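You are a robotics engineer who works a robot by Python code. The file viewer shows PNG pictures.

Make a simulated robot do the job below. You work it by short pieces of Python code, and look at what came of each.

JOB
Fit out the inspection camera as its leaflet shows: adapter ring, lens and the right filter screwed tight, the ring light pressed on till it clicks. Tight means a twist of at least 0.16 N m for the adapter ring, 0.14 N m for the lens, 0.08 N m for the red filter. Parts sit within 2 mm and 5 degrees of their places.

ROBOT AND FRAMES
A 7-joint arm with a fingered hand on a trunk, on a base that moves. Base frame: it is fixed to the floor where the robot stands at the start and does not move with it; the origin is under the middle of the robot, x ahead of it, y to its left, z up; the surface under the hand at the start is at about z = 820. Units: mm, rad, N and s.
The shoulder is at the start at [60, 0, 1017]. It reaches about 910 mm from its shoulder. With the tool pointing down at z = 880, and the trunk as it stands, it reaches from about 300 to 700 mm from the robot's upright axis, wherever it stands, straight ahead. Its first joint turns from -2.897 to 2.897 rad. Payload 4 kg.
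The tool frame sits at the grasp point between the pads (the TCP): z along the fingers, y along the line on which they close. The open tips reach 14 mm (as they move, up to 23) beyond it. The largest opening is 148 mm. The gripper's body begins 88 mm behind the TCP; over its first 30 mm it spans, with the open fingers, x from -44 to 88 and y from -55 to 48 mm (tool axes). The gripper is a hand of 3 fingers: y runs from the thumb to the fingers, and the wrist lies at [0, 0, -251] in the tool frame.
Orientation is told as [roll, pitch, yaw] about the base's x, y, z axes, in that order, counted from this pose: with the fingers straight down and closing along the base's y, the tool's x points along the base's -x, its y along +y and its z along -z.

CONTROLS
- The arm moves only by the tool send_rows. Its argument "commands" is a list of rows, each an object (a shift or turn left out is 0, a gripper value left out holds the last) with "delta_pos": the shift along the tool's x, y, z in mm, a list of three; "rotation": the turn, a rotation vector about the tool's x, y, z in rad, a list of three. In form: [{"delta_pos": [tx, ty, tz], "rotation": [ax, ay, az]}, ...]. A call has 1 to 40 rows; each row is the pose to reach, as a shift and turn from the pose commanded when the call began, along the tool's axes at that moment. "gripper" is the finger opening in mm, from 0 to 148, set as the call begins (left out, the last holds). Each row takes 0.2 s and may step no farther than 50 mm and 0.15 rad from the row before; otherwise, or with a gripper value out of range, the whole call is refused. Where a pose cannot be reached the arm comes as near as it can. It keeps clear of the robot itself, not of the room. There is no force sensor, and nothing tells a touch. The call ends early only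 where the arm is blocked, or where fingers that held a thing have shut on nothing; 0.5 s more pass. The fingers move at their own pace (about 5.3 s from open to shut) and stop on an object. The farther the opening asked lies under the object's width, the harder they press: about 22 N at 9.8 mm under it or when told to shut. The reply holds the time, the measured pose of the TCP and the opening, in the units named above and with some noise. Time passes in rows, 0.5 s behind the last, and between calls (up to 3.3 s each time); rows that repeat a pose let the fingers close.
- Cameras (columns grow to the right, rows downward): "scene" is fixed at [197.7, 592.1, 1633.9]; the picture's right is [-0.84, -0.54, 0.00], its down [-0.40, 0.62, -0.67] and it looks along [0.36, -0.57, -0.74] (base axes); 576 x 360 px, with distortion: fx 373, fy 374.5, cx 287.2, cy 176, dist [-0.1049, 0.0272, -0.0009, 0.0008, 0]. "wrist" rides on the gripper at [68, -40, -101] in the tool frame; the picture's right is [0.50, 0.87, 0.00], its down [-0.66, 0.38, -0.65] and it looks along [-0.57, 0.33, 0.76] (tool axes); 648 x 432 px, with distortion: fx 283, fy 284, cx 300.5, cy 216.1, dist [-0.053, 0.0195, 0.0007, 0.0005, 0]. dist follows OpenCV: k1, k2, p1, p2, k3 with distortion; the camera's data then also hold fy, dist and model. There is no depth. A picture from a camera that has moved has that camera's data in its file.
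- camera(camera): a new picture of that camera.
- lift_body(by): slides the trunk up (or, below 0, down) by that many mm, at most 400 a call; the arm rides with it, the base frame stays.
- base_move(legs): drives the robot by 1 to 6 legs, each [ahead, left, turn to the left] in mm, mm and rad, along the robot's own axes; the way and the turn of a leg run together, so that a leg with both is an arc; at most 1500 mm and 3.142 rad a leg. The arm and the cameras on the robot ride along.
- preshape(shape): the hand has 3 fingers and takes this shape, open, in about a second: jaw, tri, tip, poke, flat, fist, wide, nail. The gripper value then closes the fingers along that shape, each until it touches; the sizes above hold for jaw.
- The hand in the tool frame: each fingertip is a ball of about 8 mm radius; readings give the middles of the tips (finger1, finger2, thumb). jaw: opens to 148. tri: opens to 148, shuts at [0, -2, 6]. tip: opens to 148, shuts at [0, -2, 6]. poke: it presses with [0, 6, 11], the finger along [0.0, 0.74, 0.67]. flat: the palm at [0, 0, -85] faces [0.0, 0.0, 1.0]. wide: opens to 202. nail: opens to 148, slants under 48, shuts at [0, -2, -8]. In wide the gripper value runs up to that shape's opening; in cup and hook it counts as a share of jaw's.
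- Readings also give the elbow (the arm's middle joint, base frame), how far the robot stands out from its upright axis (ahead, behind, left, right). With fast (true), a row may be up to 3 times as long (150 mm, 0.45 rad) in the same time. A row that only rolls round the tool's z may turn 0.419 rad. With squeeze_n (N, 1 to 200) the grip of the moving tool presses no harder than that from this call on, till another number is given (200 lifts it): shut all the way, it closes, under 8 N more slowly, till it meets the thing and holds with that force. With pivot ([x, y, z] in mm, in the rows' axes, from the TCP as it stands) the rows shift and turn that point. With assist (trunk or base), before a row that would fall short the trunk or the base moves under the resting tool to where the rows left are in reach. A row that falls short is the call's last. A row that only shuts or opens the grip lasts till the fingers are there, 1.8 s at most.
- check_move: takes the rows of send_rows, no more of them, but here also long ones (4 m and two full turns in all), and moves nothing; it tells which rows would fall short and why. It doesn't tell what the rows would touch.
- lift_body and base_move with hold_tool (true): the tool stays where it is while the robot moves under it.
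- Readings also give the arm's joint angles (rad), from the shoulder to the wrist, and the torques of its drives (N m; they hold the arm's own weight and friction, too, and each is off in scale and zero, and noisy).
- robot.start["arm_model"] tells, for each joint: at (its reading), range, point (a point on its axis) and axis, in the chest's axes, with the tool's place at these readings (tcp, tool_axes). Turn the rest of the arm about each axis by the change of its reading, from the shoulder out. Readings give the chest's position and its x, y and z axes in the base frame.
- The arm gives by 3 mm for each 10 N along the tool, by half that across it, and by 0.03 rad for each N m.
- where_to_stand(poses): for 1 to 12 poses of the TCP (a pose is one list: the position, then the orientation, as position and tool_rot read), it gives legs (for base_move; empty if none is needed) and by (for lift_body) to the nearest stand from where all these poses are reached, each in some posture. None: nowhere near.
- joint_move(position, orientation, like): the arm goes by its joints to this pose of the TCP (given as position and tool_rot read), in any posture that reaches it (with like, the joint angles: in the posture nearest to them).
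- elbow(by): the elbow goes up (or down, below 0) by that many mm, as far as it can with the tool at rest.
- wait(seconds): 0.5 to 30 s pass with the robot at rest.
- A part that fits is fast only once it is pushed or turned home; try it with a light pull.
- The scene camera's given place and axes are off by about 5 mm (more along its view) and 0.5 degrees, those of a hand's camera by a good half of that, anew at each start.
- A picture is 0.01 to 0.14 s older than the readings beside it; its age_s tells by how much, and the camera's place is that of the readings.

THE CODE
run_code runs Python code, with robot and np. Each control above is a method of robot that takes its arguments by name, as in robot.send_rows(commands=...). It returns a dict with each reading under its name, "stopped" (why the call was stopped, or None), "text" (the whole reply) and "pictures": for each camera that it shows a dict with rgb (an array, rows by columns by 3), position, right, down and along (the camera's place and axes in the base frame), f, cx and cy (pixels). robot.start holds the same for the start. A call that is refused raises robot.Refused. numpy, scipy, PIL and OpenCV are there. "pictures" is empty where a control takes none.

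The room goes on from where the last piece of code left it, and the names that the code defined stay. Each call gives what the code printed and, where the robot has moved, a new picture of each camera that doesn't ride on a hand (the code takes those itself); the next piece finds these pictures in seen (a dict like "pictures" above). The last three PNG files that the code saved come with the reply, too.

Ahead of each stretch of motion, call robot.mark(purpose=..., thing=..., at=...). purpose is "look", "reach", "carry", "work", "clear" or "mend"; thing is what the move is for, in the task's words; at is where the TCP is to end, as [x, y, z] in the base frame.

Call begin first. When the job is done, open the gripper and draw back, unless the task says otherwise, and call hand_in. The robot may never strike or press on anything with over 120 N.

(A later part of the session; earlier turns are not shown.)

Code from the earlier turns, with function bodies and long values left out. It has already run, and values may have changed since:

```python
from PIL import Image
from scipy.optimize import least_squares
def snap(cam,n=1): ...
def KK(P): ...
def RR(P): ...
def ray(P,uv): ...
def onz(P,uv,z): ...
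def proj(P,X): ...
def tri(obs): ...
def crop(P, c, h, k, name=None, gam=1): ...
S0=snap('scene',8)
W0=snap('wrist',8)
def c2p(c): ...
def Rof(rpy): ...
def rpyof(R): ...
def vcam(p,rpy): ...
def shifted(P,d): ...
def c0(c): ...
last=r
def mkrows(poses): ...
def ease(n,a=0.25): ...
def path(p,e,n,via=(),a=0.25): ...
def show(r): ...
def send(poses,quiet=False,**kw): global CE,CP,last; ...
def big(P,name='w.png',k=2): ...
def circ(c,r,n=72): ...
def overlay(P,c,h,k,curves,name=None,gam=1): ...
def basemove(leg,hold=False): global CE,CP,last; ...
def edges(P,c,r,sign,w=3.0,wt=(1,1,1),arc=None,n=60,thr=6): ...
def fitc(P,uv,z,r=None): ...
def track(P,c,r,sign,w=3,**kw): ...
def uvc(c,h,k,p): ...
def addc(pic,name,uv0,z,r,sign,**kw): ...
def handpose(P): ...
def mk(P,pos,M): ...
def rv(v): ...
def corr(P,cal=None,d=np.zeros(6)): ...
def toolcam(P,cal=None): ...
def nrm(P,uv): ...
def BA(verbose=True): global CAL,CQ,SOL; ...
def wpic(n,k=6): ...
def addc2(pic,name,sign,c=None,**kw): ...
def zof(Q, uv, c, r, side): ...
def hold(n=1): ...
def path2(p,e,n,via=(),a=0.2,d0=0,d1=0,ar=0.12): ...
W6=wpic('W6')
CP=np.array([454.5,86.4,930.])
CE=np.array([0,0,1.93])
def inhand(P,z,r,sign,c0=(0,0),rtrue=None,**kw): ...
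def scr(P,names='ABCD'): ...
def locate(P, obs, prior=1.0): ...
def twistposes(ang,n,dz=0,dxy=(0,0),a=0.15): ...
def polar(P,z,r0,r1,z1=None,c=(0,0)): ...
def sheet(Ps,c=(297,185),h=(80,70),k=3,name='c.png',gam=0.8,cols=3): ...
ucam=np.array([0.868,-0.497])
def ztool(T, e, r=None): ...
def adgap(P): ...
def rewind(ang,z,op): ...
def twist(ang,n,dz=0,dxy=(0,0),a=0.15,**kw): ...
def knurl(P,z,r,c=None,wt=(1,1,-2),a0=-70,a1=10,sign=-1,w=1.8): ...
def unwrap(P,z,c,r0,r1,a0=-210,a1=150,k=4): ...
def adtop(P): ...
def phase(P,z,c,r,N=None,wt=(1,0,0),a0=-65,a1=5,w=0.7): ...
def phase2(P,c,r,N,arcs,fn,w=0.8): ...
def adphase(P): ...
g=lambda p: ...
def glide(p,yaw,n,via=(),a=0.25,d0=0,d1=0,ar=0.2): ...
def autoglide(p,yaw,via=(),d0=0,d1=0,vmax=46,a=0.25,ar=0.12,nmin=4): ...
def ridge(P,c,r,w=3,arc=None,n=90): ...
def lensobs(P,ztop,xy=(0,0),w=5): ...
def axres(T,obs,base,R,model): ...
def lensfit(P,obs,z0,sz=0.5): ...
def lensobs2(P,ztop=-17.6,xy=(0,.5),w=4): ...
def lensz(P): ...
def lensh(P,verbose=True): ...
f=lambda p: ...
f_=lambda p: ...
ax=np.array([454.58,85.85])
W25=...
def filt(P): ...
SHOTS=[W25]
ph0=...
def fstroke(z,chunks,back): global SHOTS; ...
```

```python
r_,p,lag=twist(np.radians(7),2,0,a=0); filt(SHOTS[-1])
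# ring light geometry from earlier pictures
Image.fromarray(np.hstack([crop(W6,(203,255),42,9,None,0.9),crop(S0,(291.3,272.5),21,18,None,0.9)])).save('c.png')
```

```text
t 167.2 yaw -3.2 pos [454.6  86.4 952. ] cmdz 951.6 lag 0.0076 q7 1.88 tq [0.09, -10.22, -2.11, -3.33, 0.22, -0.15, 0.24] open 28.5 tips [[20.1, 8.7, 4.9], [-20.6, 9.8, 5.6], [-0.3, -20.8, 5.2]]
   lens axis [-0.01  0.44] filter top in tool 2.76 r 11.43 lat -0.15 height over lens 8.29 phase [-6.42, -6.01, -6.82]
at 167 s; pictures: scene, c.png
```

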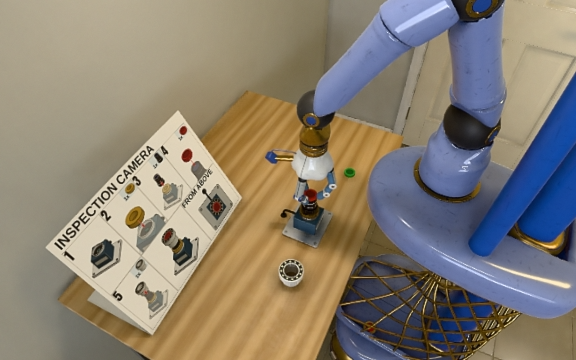

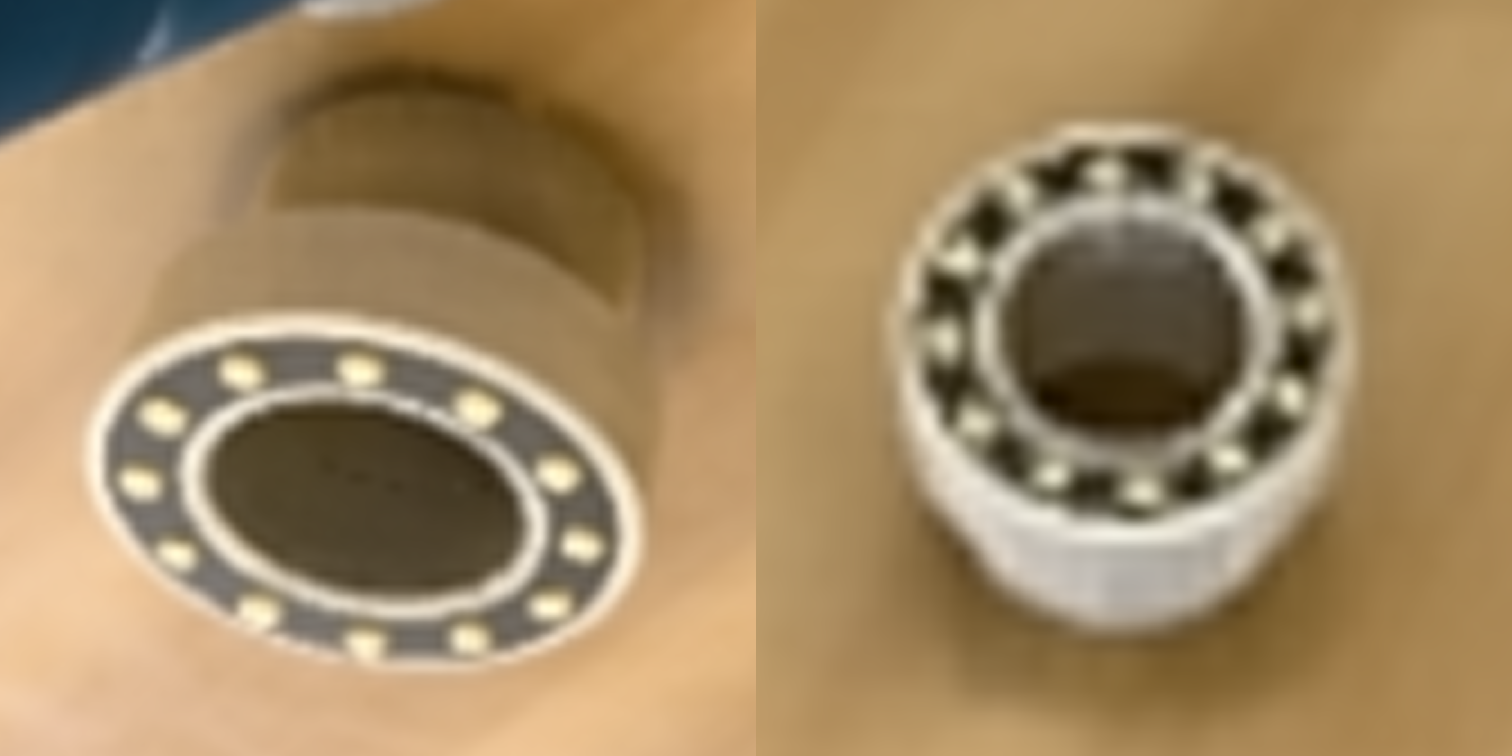

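```python
Q6=CQ['W6'];QS=CQ['S0']
f=lambda p:uvc((203,255),42,9,p)
e6=track(Q6,onz(Q6,f((366,500)),863),17.5,1,w=3)
eS=track(QS,onz(QS,uvc((291.3,272.5),21,18,(370,330)),863),17.5,1,w=1.5)
for z in [861,862,863,864,865]: print(fitc(Q6,e6,z)[:2],fitc(QS,eS,z)[:2])
zt=863.3;c,rb,_=fitc(Q6,e6,zt)
ro=[np.linalg.norm(onz(Q6,f(p),zt)[:2]-c[:2]) for p in [(85,455),(310,313),(645,530),(430,674),(540,385)]];print(c,rb,ro)
print('band foot',zof(Q6,f((370,205)),c,np.mean(ro),-1),'sleeve r',[np.linalg.norm(onz(Q6,f(p),821.4)[:2]-c[:2]) for p in [(410,85),(540,120),(310,112),(630,205)]])
crop(W0,(363.5,275),(28,32),20,'c.png');crop(S0,(216.5,207),(20,25),25,'c2.png');
```

```text
circle [409.63 241.47 863.  ] 16.58 0.18 60
  circle [409.49 242.08 863.  ] 15.96 0.23 60
(array([408.38223781, 243.9284023 , 861.        ]), np.float64(16.772643784176804)) (array([410.04438193, 241.16941238, 861.        ]), np.float64(15.999977320672937))
(array([409.00546707, 242.69723586, 862.        ]), np.float64(16.67387485208277)) (array([409.76686988, 241.62606858, 862.        ]), np.float64(15.979389601450038))
(array([409.62869646, 241.46606979, 863.        ]), np.float64(16.575105920580413)) (array([409.48935788, 242.0827248 , 863.        ]), np.float64(15.95880188702417))
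(array([410.25192632, 240.23490444, 864.        ]), np.float64(16.4763370125044)) (array([409.21184584, 242.53938099, 864.        ]), np.float64(15.938214174405681))
(array([410.87515666, 239.00373964, 865.        ]), np.float64(16.37756812019371)) (array([408.93433385, 242.99603721, 865.        ]), np.float64(15.917626466735644))
[409.81566537 241.09672012 863.3       ] 16.545475246244553 [np.float64(28.69014894200954), np.float64(29.329439343330563), np.float64(29.13165120990169), np.float64(30.33986124496385), np.float64(28.982770695118333)]
band foot 848.310294229949 sleeve r [np.float64(21.10889612859744), np.float64(20.1481105427587), np.float64(21.658454208741706), np.float64(20.73020263331598)]
at 167 s; pictures: c.png, c2.png
```

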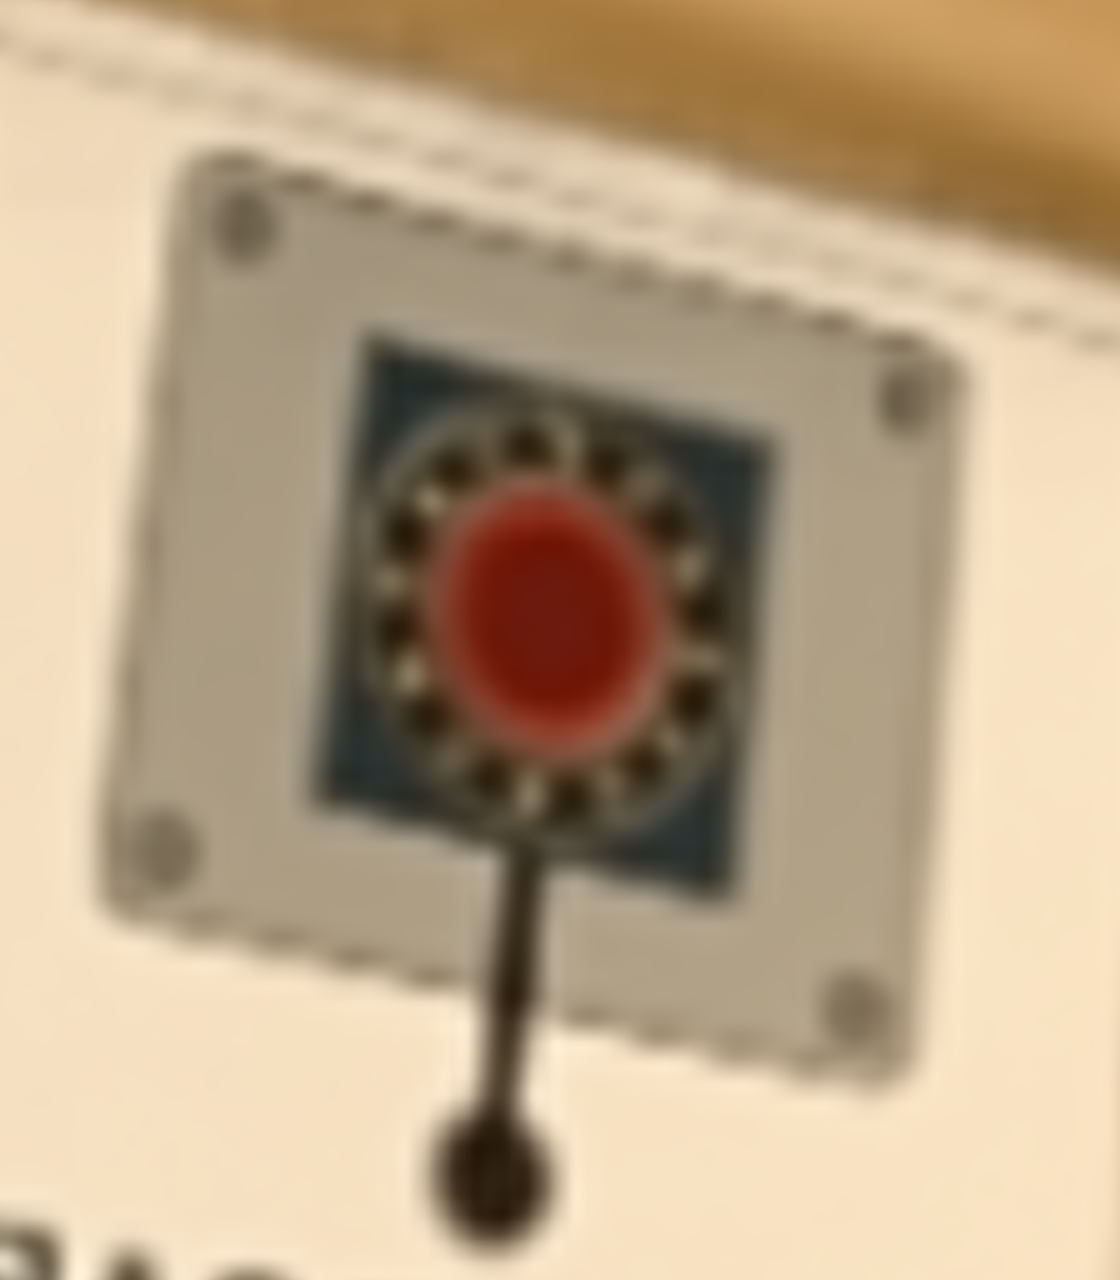

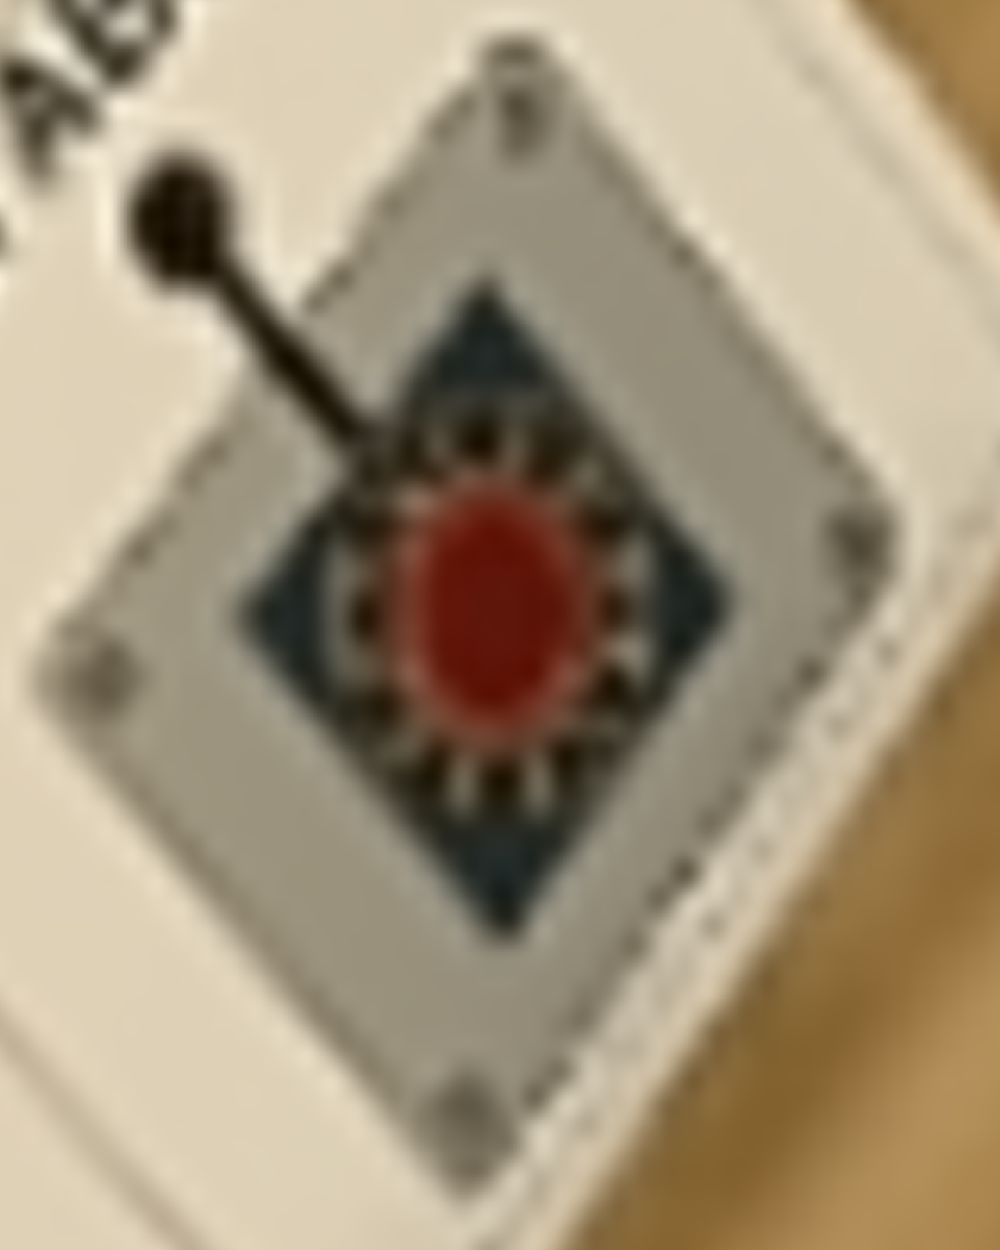

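```python
robot.mark(purpose='clear',thing='red filter',at=[454,86,972])
send(hold(),gripper=42,quiet=True)
W26=wpic('W26',4); filt(W26); print(last['joint torques'])
robot.mark(purpose='reach',thing='ring light',at=[409.5,241.8,862])
ps=autoglide([409.2,242,892],-2.9,via=[[453.8,86,1000],[448,105,1000],[409.2,245,985]],d0=1,nmin=13)
print(len(ps),[p.round().tolist() for p,e in ps])
t=robot.check_move(commands=mkrows(ps+[([409.2,242,861],ps[-1][1])]))['text'];print(t)
ok=all(np.hypot(p[0]-453.8,p[1]-86)<4 or p[2]>968 or np.hypot(p[0]-453.8,p[1]-86)>85 for p,e in ps); print(ok)
if t.startswith('every') and ok:
    send(ps,gripper=72)
    W27=wpic('W27'); print(handpose(W27)[0])
    c=np.array([409.5,241.8,862.8])
    overlay(corr(W27),(298,165),(110,90),6,[circ(c,16.7),circ(c,29.1)],'c.png',0.9);
```

```text
lens axis [-0.3   0.42] filter top in tool 2.82 r 11.49 lat -0.11 height over lens 8.28 phase [-7.44, -7.05, 7.16]
[-0.36, -10.22, -1.39, -3.8, 0.0, -0.09, -0.06]
13 [[454.0, 86.0, 955.0], [454.0, 87.0, 963.0], [453.0, 89.0, 974.0], [451.0, 97.0, 983.0], [447.0, 111.0, 988.0], [441.0, 131.0, 988.0], [434.0, 155.0, 984.0], [427.0, 182.0, 974.0], [419.0, 208.0, 958.0], [413.0, 229.0, 936.0], [410.0, 240.0, 914.0], [409.0, 242.0, 898.0], [409.0, 242.0, 892.0]]
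every row is in reach
fingertips at the last pose, as now bent (base frame): [[437.0, 234.0, 856.0], [388.0, 221.0, 856.0], [403.0, 268.0, 856.0]]
True
t 171.4 pos [410.0, 241.0, 893.3] rot [0.007, 0.0, -2.9] open 71.9 stop None | cmd [409.2 242.  892. ] [ 0.005 -0.001 -2.9  ]
   q [-1.368, 0.668, -0.431, 2.011, 0.494, 0.569, 1.92] tq [0.2, -15.32, -1.81, -3.29, 0.05, -0.21, -0.09] tips [[38.3, 21.4, 6.1], [-38.6, 22.1, 6.0], [0.4, -44.3, 5.8]] chest [128.9, -109.2, 1155.3]
[410.45241596 241.07516332 893.18005927]
at 171 s; pictures: scene, c.png
```

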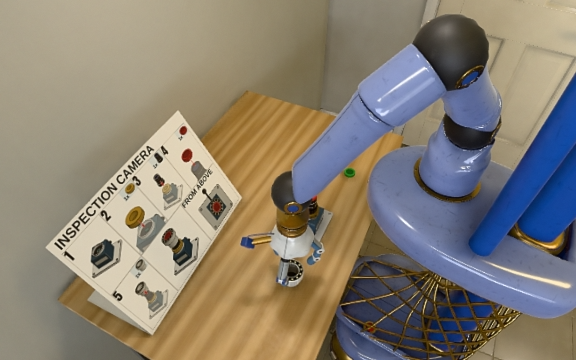

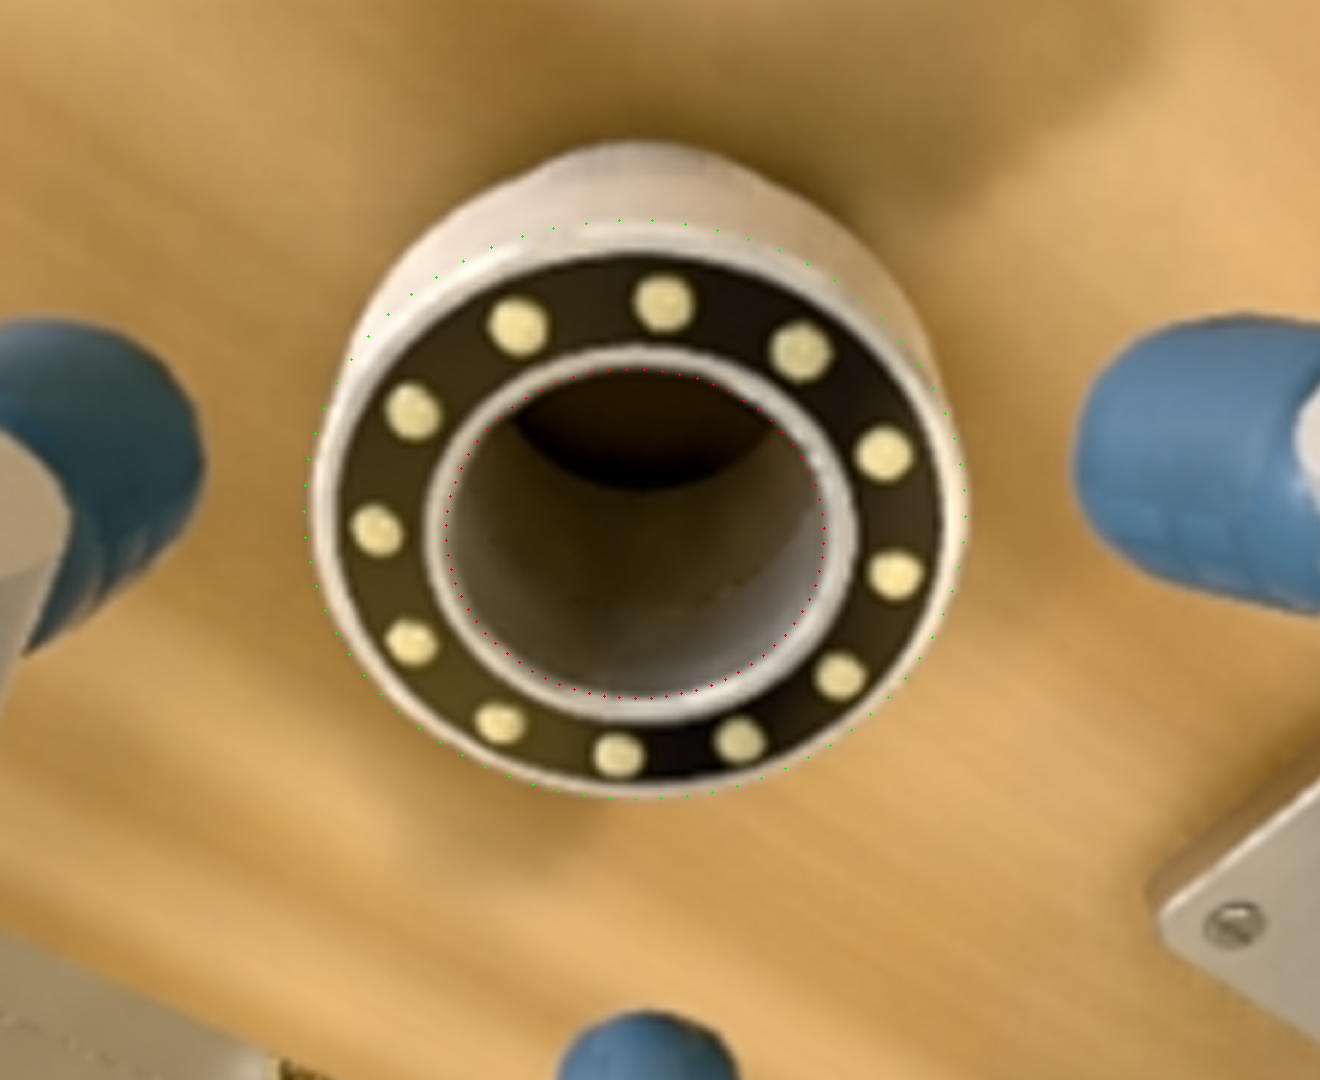

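```python
from scipy.ndimage import label, center_of_mass
def leds(P,z0):
    T=toolcam(P); g=P['rgb'][...,1]; out=[]
    for th in [120,100,140,160]:
        lab,n=label(g>th); out=[]
        for i in range(1,n+1):
            m=lab==i; a=m.sum()
            if 20<a<220:
                v,u=center_of_mass(m*(g-th+15)); X=onz(T,np.array([u,v]),z0)
                if abs(np.hypot(*X[:2])-22.7)<4.5: out.append((np.arctan2(X[1],X[0]),u,v))
        if len(out)==12: break
    out.sort(); return np.array(out)
def ringfit(P,z0,r=None,fixz=False):
    T=toolcam(P); L=leds(P,z0); a0=np.angle(np.exp(12j*L[:,0]).sum())/12; k=np.round((L[:,0]-a0)/(np.pi/6))
    def g(x):
        a=x[5]+k*np.pi/6; rr=x[6] if r is None else r
        X=x[:3]+np.c_[rr*np.cos(a),rr*np.sin(a),0*a]@rv([x[3],x[4],0]).T
        return np.r_[(proj(T,X)-L[:,1:]).ravel(),(x[2]-z0)*(10 if fixz else 0),(x[6]-22.7)*1e-3]
    s=least_squares(g,[0,0,z0,0,0,a0,22.7]); x=s.x; p,R=handpose(P); ax=rv([x[3],x[4],0])[:,2]
    d=R@[np.cos(x[5]),np.sin(x[5]),0]; yw=np.degrees(np.arctan2(d[1],d[0]))%30
    print('   leds',len(L),'centre(tool)',x[:3].round(2),'axis(tool)',ax.round(4),'r',x[6].round(2),'sd',s.fun.std().round(2),'| base',(p+R@x[:3]).round(2),(R@ax).round(4),'yaw',round(yw,1))
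    return x,ax,yw
x27,ax27,_=ringfit(W27,893.2-863.3,fixz=True); RL=x27[6]
p,R=handpose(W27); d=(R@x27[:3])[:2]; print(d)
send(glide([CP[0]+d[0],CP[1]+d[1],861.5],CE[2],6),gripper=68)
W28=wpic('W28',4); ringfit(W28,handpose(W28)[0][2]-863.3,RL)
send(hold(),gripper=0,squeeze_n=25)
W29=wpic('W29'); print(handpose(W29)[0]); ringfit(W29,-1,RL)
crop(W29,(298,190),(110,90),6,'c.png',0.9);
```

```text
leds 12 centre(tool) [-1.02 -0.75 29.9 ] axis(tool) [ 0.001  -0.0029  1.    ] r 23.1 sd 0.11 | base [409.34 241.36 863.28] [ 0.0022 -0.0037 -1.    ] yaw 8.1
[-1.11052606  0.28542566]
t 172.9 pos [409.1, 241.1, 862.0] rot [0.007, 0.0, -2.9] open 67.7 stop None | cmd [408.1 242.3 861.5] [ 0.005 -0.001 -2.9  ]
   q [-1.332, 0.738, -0.379, 2.004, 0.538, 0.501, 1.888] tq [-0.1, -15.77, -1.75, -3.17, 0.07, -0.15, -0.11] tips [[35.4, 20.5, 4.8], [-37.7, 21.8, 6.1], [0.5, -41.5, 5.7]] chest [128.8, -109.3, 1155.3]
   leds 12 centre(tool) [-0.   0.2  0. ] axis(tool) [-0.0069 -0.0068  1.    ] r 22.7 sd 0.17 | base [408.95 241.68 862.7 ] [-0.006 -0.001 -1.   ] yaw 7.8
t 174.2 pos [409.1, 241.1, 861.9] rot [0.005, 0.0, -2.9] open 51.6 stop None | cmd [408.1 242.3 861.5] [ 0.005 -0.001 -2.9  ]
   q [-1.33, 0.737, -0.379, 2.004, 0.538, 0.501, 1.888] tq [-0.33, -15.21, -2.08, -3.47, -0.05, -0.05, -0.05] tips [[30.7, 16.8, 5.9], [-28.7, 17.1, 5.3], [0.3, -31.7, 5.9]] chest [128.8, -109.3, 1155.3]
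[408.94284993 241.83589581 862.62508305]
   leds 12 centre(tool) [-0.38  0.89 -0.57] axis(tool) [-0.0073 -0.0022  1.    ] r 22.7 sd 0.23 | base [408.78 240.88 863.2 ] [-0.0056 -0.0044 -1.    ] yaw 7.4
at 174 s; pictures: scene, c.png
```

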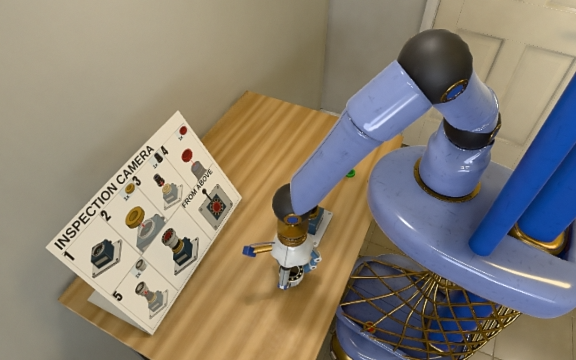

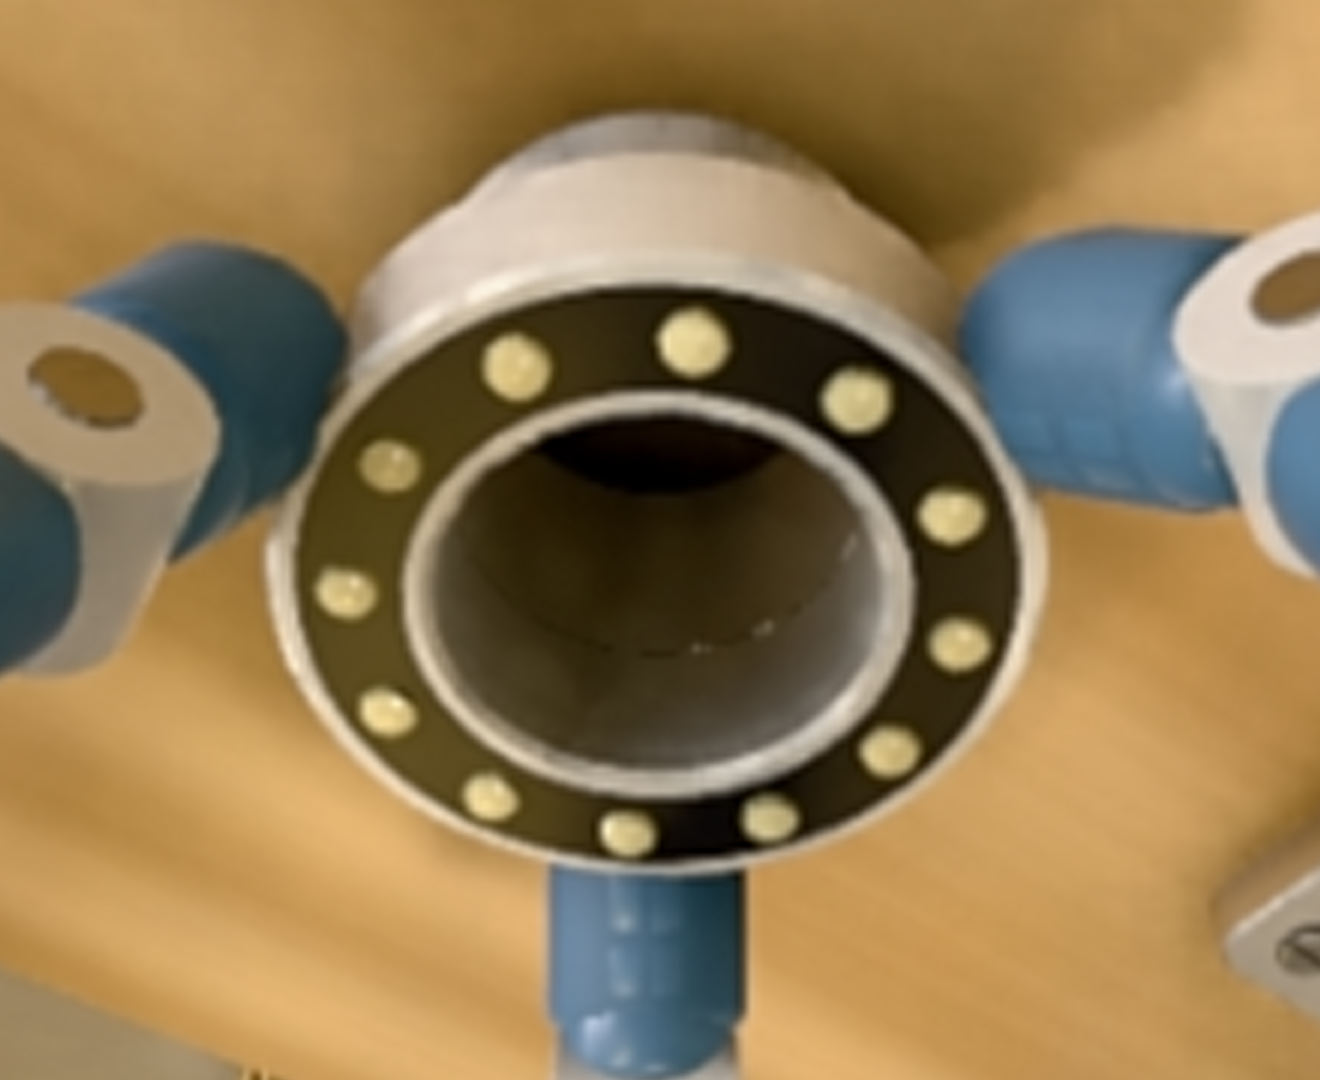

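```python
robot.mark(purpose='carry',thing='ring light',at=[454.5,85.8,950])
ps=autoglide([453.7,87.0,1002],CE[2],via=[[408.1,242.3,960],[420,200,1045],[453.7,85,1050]],nmin=13)
print(len(ps),[p.round().tolist() for p,e in ps])
t=robot.check_move(commands=mkrows(ps))['text'];print(t)
if t.startswith('every'):
    send(ps)
    W30=wpic('W30'); print(handpose(W30)[0]); x30,ax30,_=ringfit(W30,-1,RL)
    overlay(corr(W30),(298,135),(150,135),4.5,[circ([454.55,85.9,949.3],16.2),circ([454.55,85.9,892.8],24.8)]+scr(W30),'c.png',0.8);
```

```text
13 [[408.0, 242.0, 868.0], [408.0, 241.0, 886.0], [410.0, 237.0, 915.0], [413.0, 226.0, 949.0], [417.0, 210.0, 978.0], [423.0, 189.0, 1002.0], [430.0, 165.0, 1018.0], [438.0, 140.0, 1027.0], [445.0, 117.0, 1029.0], [450.0, 98.0, 1023.0], [453.0, 89.0, 1013.0], [454.0, 87.0, 1005.0], [454.0, 87.0, 1002.0]]
every row is in reach
fingertips at the last pose, as now bent (base frame): [[487.0, 76.0, 997.0], [430.0, 62.0, 997.0], [446.0, 117.0, 996.0]]
t 177.1 pos [454.0, 84.8, 1003.3] rot [0.007, 0.0, -2.9] open 51.5 stop None | cmd [ 453.7   87.  1002. ] [ 0.005 -0.001 -2.9  ]
   q [-1.278, 0.227, -0.693, 2.274, 0.218, 0.703, 1.756] tq [-0.8, -9.36, -1.0, -4.45, -0.06, -0.15, -0.02] tips [[30.7, 16.8, 5.9], [-28.7, 17.1, 5.3], [0.3, -31.7, 5.9]] chest [128.9, -109.4, 1155.3]
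[ 454.65803651   86.17999765 1002.62427528]
   leds 12 centre(tool) [-0.11  1.11 -1.04] axis(tool) [-0.0075 -0.0026  1.    ] r 22.7 sd 0.21 | base [ 454.82   85.08 1003.67] [-0.0058 -0.0059 -1.    ] yaw 7.8
at 177 s; pictures: scene, c.png
```

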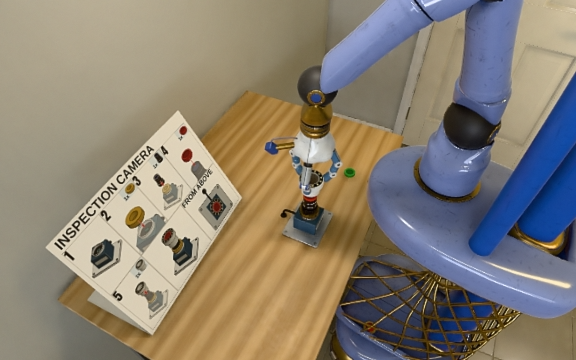

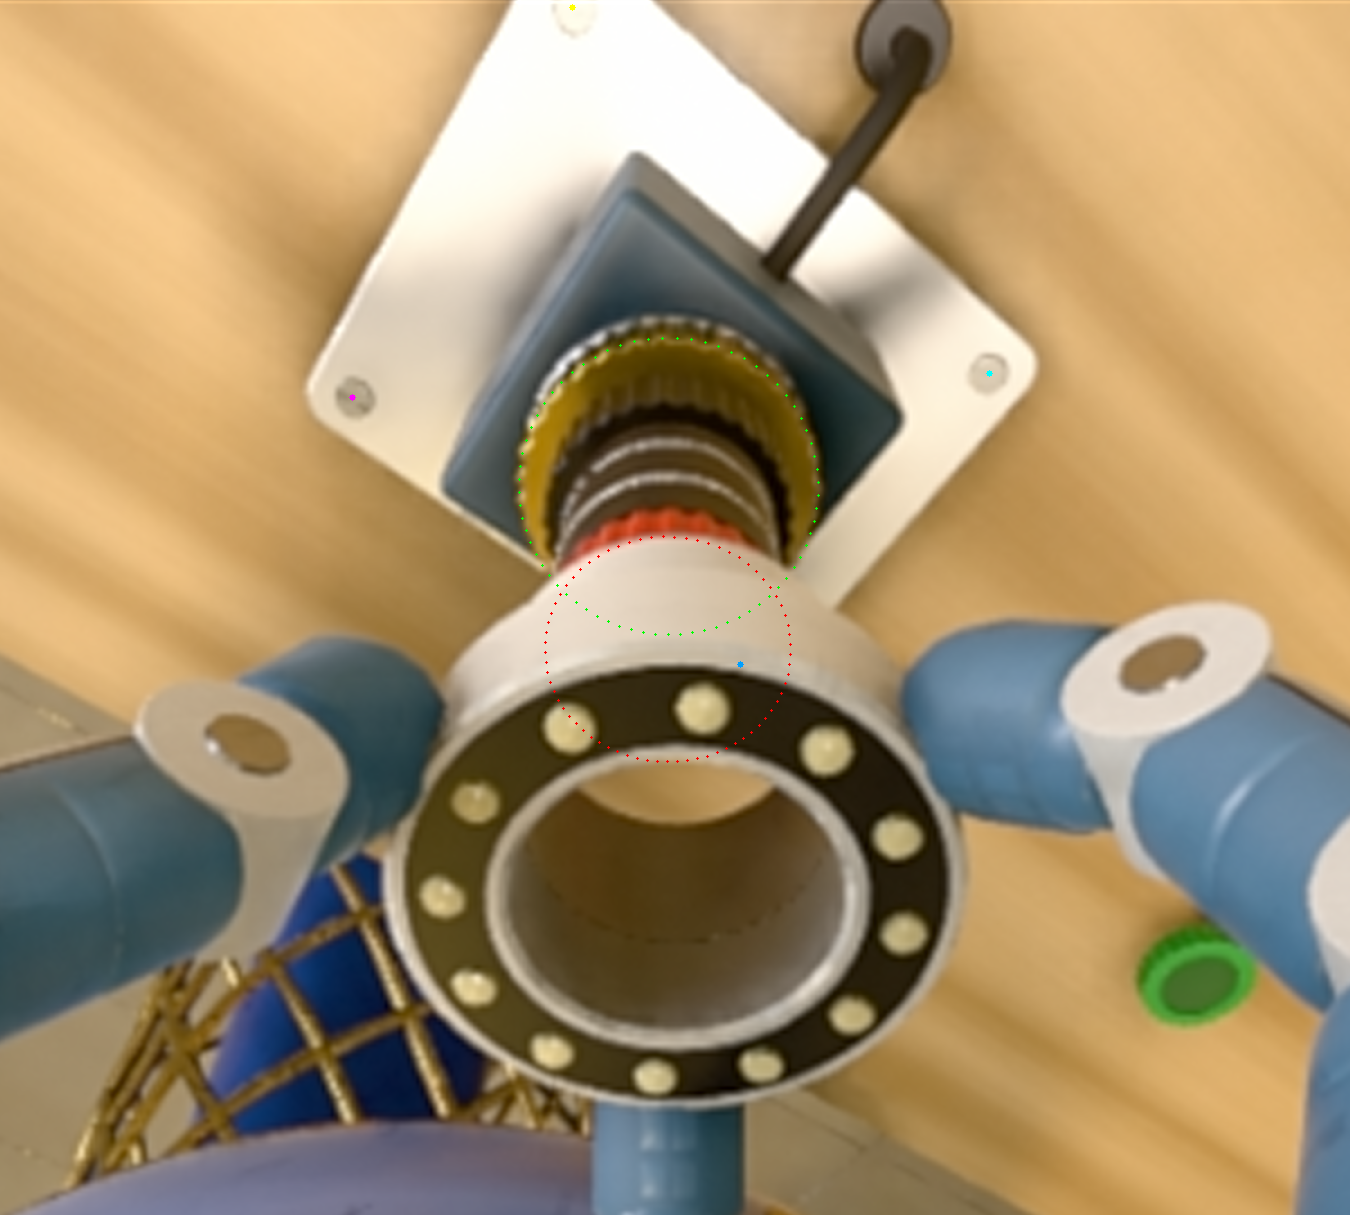

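```python
f_=lambda p:uvc((298,135),(150,135),4.5,p)
Q=locate(W30,[('C',f_((574,11))),('D',f_((988,373))),('B',f_((354,398)))])
lc=[]
for h in (10.88,24.83):
    e=ridge(Q,[*ax[:2],941-h] if False else [454.55,85.9,941-h],16.67,2.5,arc=lambda u,n:n[1]<-.3); X=onz(Q,e,941-h)[:,:2]
    lc.append(least_squares(lambda q:np.linalg.norm(X-q,axis=1)-16.67,[454.5,85.9],loss='soft_l1',f_scale=.15).x)
p,R=Q['hand']; top=p+R@x30[:3]; print('lens',lc,'ring top',top)
zf=top[2]-42
e=edges(Q,[top[0],top[1],zf],16.9,-1,3,arc=lambda u,n:n[1]>.75,n=180); X=onz(Q,e,zf)[:,:2]
cb=least_squares(lambda q:np.linalg.norm(X-q,axis=1)-16.9,top[:2]).x
e=edges(Q,[top[0],top[1],zf],21,-1,3,wt=(0,1,1),arc=lambda u,n:n[1]<-.8,n=180); X=onz(Q,e,zf)[:,:2]
cs=least_squares(lambda q:np.linalg.norm(X-q,axis=1)-21,top[:2]).x
print('foot by bore',cb,'by sleeve',cs)
d=np.mean(lc+[[454.58,85.85]],0)-top[:2]; print(d)
if np.linalg.norm(d)<1.8:
    e_=CE+[-0.002,0,0]
    send([([CP[0]+d[0],CP[1]+d[1],z],e_) for z in [999.5,996,992.5,990,988,986]])
    W31=wpic('W31'); print(handpose(W31)[0]); ringfit(W31,-1,RL)
    overlay(corr(W31),(298,135),(150,135),4.5,[circ([454.55,85.9,949.3],16.2),circ([454.55,85.9,892.8],24.8)]+scr(W31),'c.png',0.8);
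```

```text
hand [ 454.79   86.52 1003.19] [ 0.0068  0.0006 -2.9007] d [ 0.14  0.34  0.56  0.16 -0.14 -0.22]
lens [array([454.64039668,  86.18562268]), array([454.51690781,  86.19291319])] ring top [ 454.95513839   85.42355116 1004.23563118]
foot by bore [454.487599    84.66285573] by sleeve [455.76665163  85.888001  ]
[-0.3760369   0.65262747]
t 178.6 pos [453.6, 87.0, 987.0] rot [0.007, 0.0, -2.9] open 51.5 stop None | cmd [453.3  87.7 986. ] [ 0.003 -0.001 -2.9  ]
   q [-1.25, 0.272, -0.665, 2.288, 0.269, 0.656, 1.716] tq [-0.46, -9.65, -1.16, -4.41, 0.03, -0.17, -0.04] tips [[30.7, 16.8, 5.9], [-28.7, 17.1, 5.3], [0.3, -31.7, 5.9]] chest [128.9, -109.3, 1155.3]
[453.5280445   87.6490835  987.08064084]
   leds 12 centre(tool) [-0.1   1.13 -1.03] axis(tool) [-0.008  -0.0019  1.    ] r 22.7 sd 0.21 | base [453.7   86.53 988.12] [-0.0066 -0.0065 -1.    ] yaw 7.7
at 179 s; pictures: scene, c.png
```

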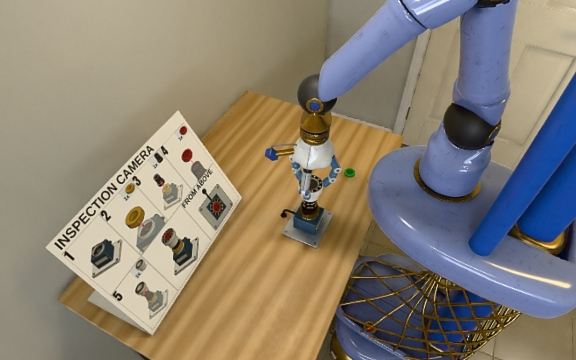

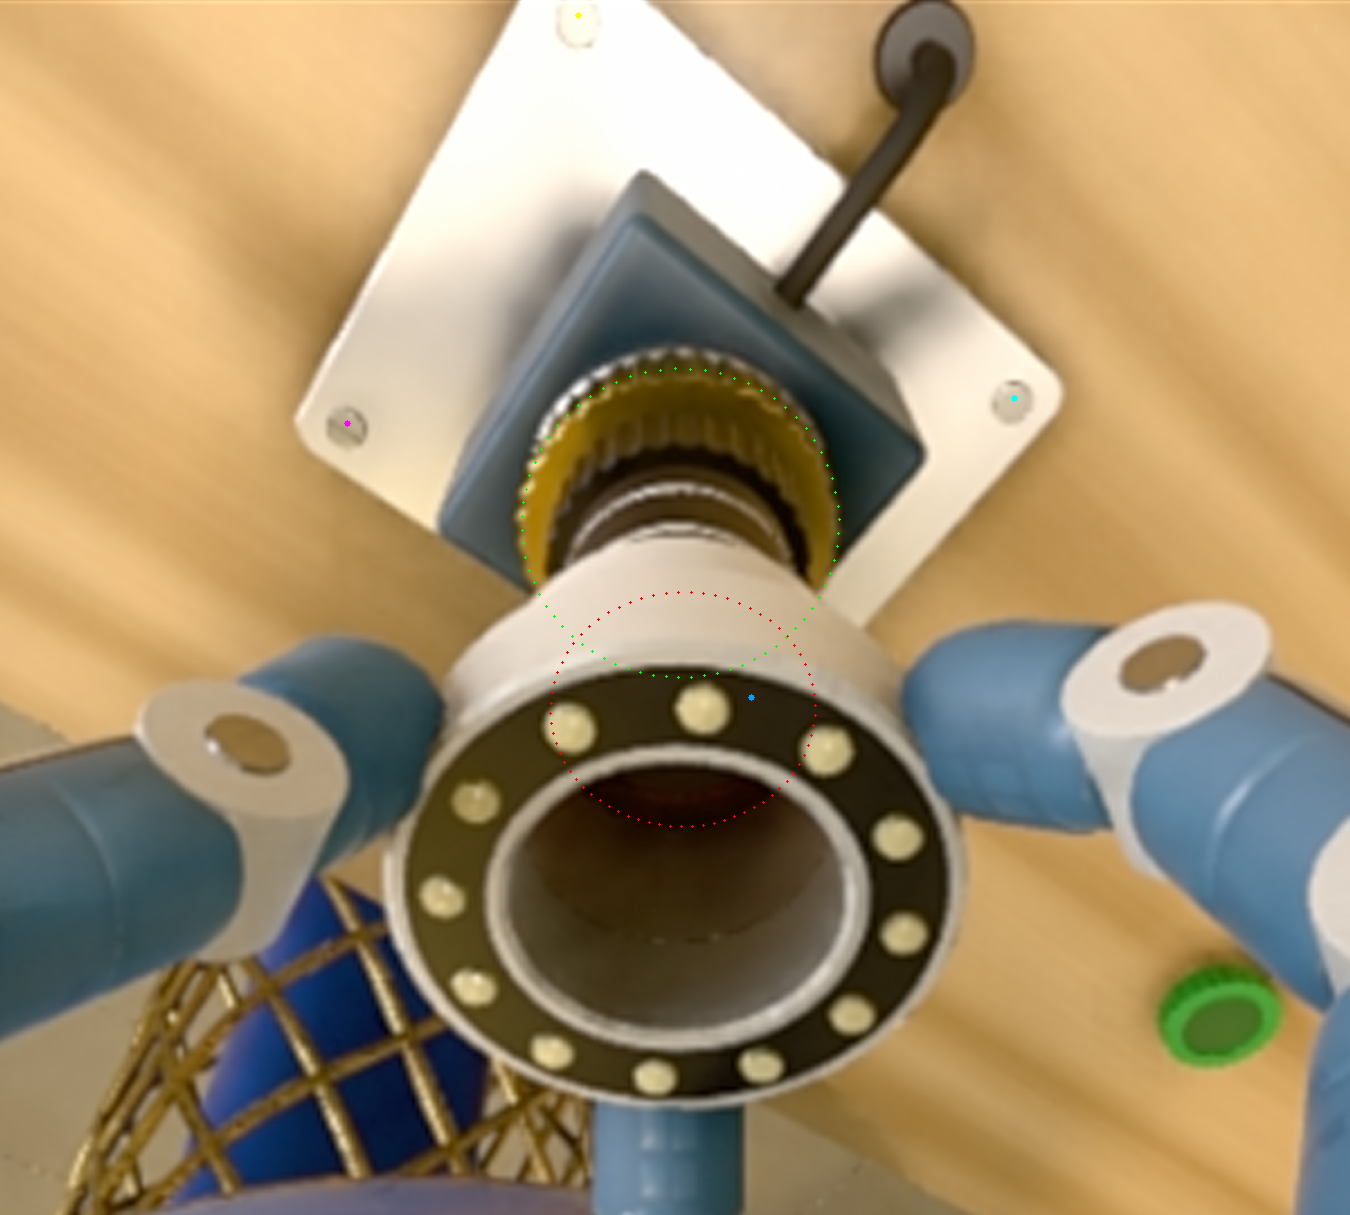

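```python
robot.mark(purpose='work',thing='ring light',at=[454.4,86.7,949])
send(glide([453.7,87.2,950],CE[2],10,via=[[453.7,87.2,975]]))
W32=wpic('W32'); print(handpose(W32)[0]); ringfit(W32,-1,RL)
crop(W32,(298,175),(110,100),6,'c.png',0.8);
```

```text
t 181.1 pos [453.1, 86.6, 950.3] rot [0.007, 0.0, -2.9] open 51.5 stop None | cmd [453.7  87.2 950. ] [ 0.003 -0.001 -2.9  ]
   q [-1.171, 0.37, -0.586, 2.313, 0.382, 0.552, 1.613] tq [-0.09, -10.15, -1.21, -3.67, 0.07, -0.27, -0.11] tips [[30.7, 16.8, 5.9], [-28.7, 17.1, 5.3], [0.3, -31.7, 5.9]] chest [128.8, -109.4, 1155.3]
[453.76577492  86.79219296 950.96329169]
   leds 12 centre(tool) [-0.22  1.23 -0.85] axis(tool) [-0.0123 -0.0035  0.9999] r 22.7 sd 0.26 | base [453.84  85.55 951.82] [-0.0103 -0.0062 -0.9999] yaw 7.7
at 181 s; pictures: scene, c.png
```

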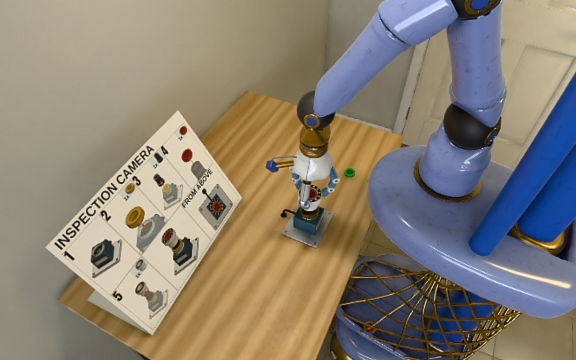

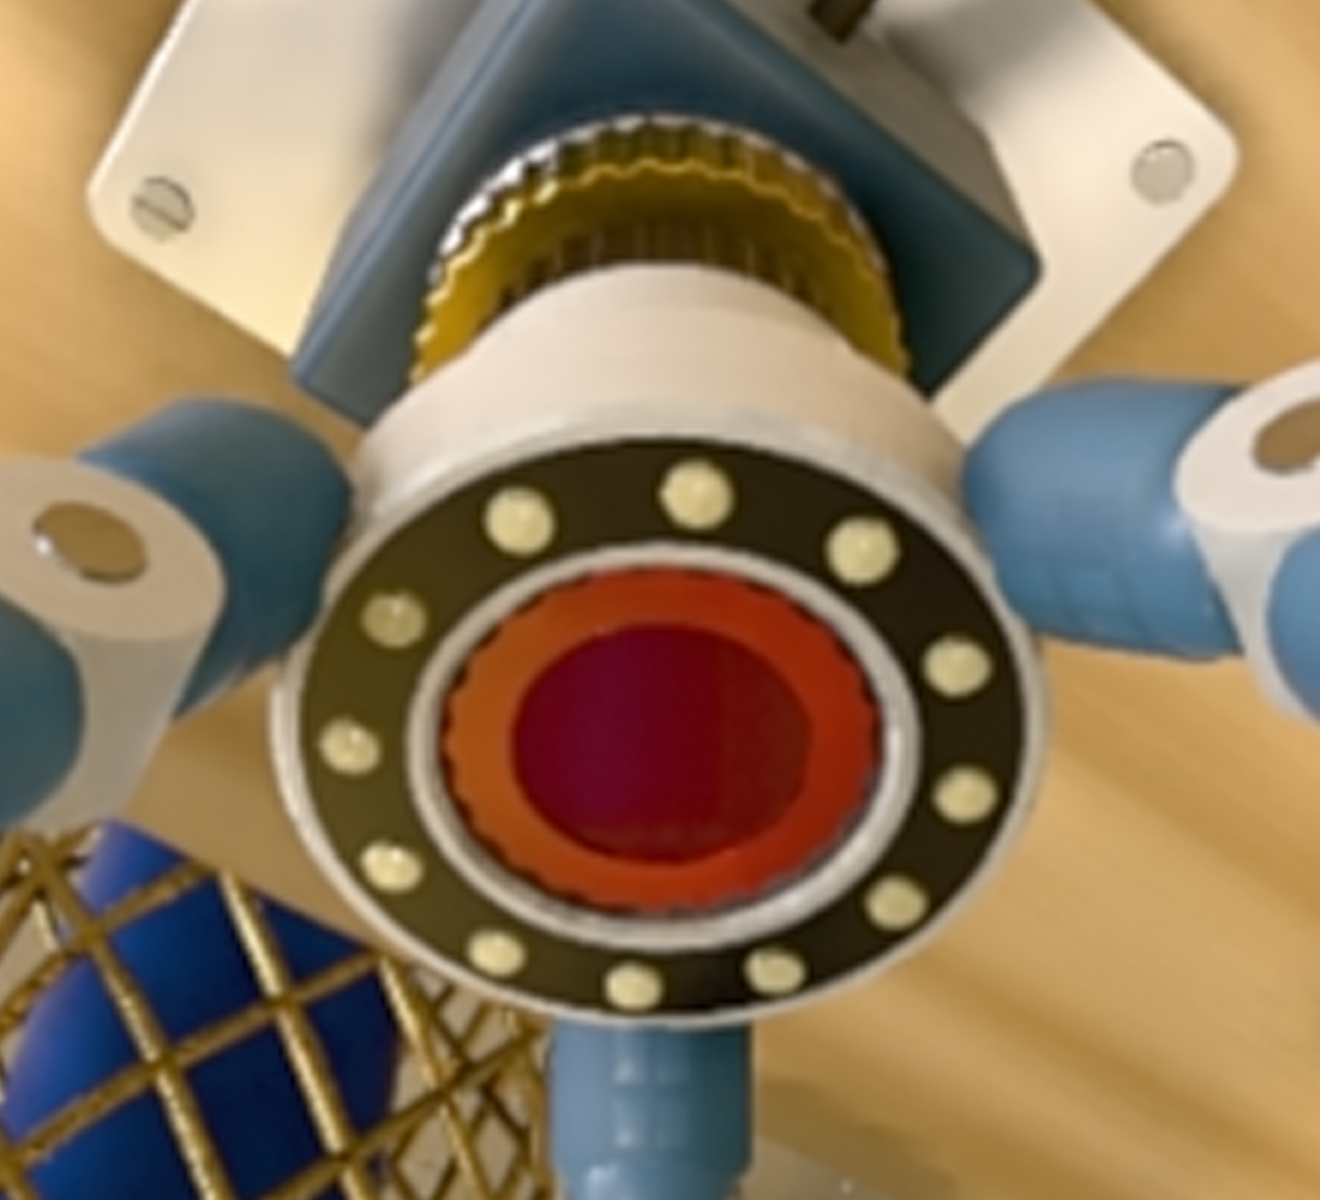

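```python
def ringh(P):
    x,ax_,_=ringfit(P,-1.5,RL); T=toolcam(P); p=handpose(P)[0]; zf=p[2]-949.3
    e=edges(T,[x[0],x[1],zf],11.35,1,4,wt=(1,0,0),thr=3); c=fitc(T,e,zf)[0]; e=edges(T,c,11.35,1,1.5,wt=(1,0,0),thr=3)
    zs=np.arange(-12,12,.5); a=[(fitc(T,e,z)[0][:2]-x[:2])@ucam for z in zs]; z=np.interp(0,a[::-1],zs[::-1])
    e2=edges(T,x[:3]+[0,0,.7],18.7,-1,2.5); c2=fitc(T,e2,x[2]+.7)[0]; a=[(fitc(T,e,z_)[0][:2]-c2[:2])@ucam for z_ in zs]; z2=np.interp(0,a[::-1],zs[::-1])
    print('   hand',p.round(2),'LEDs over filter top',round(z-x[2],2),'face over filter top',round(z2-c2[2],2))
ringh(W32)
send([([453.9,87.2,z],CE.copy()) for z in [948,945.5,943,941]])
W33=wpic('W33'); ringh(W33)
crop(W33,(298,175),(110,100),6,'c.png',0.8);
```

```text
leds 12 centre(tool) [-0.22  1.23 -0.85] axis(tool) [-0.0123 -0.0035  0.9999] r 22.7 sd 0.26 | base [453.84  85.55 951.82] [-0.0103 -0.0062 -0.9999] yaw 7.7
   hand [453.77  86.79 950.96] LEDs over filter top 2.46 face over filter top 1.88
t 182.5 pos [454.4, 86.9, 945.8] rot [0.001, 0.001, -2.9] open 52.8 stop None | cmd [453.9  87.2 941. ] [ 0.003 -0.001 -2.9  ]
   q [-1.152, 0.379, -0.572, 2.313, 0.4, 0.541, 1.59] tq [0.66, -5.85, -0.89, -0.63, -0.17, -0.51, -0.1] tips [[29.0, 17.6, 5.7], [-29.7, 17.0, 4.3], [0.0, -31.5, 5.2]] chest [128.0, -109.3, 1156.2]
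   leds 12 centre(tool) [-0.75  1.15 -2.1 ] axis(tool) [-0.0099  0.0022  0.9999] r 22.7 sd 0.21 | base [454.07  86.28 948.34] [-0.0078 -0.0054 -1.    ] yaw 6.8
   hand [454.52  87.57 946.24] LEDs over filter top 0.84 face over filter top 0.27
at 182 s; pictures: scene, c.png
```

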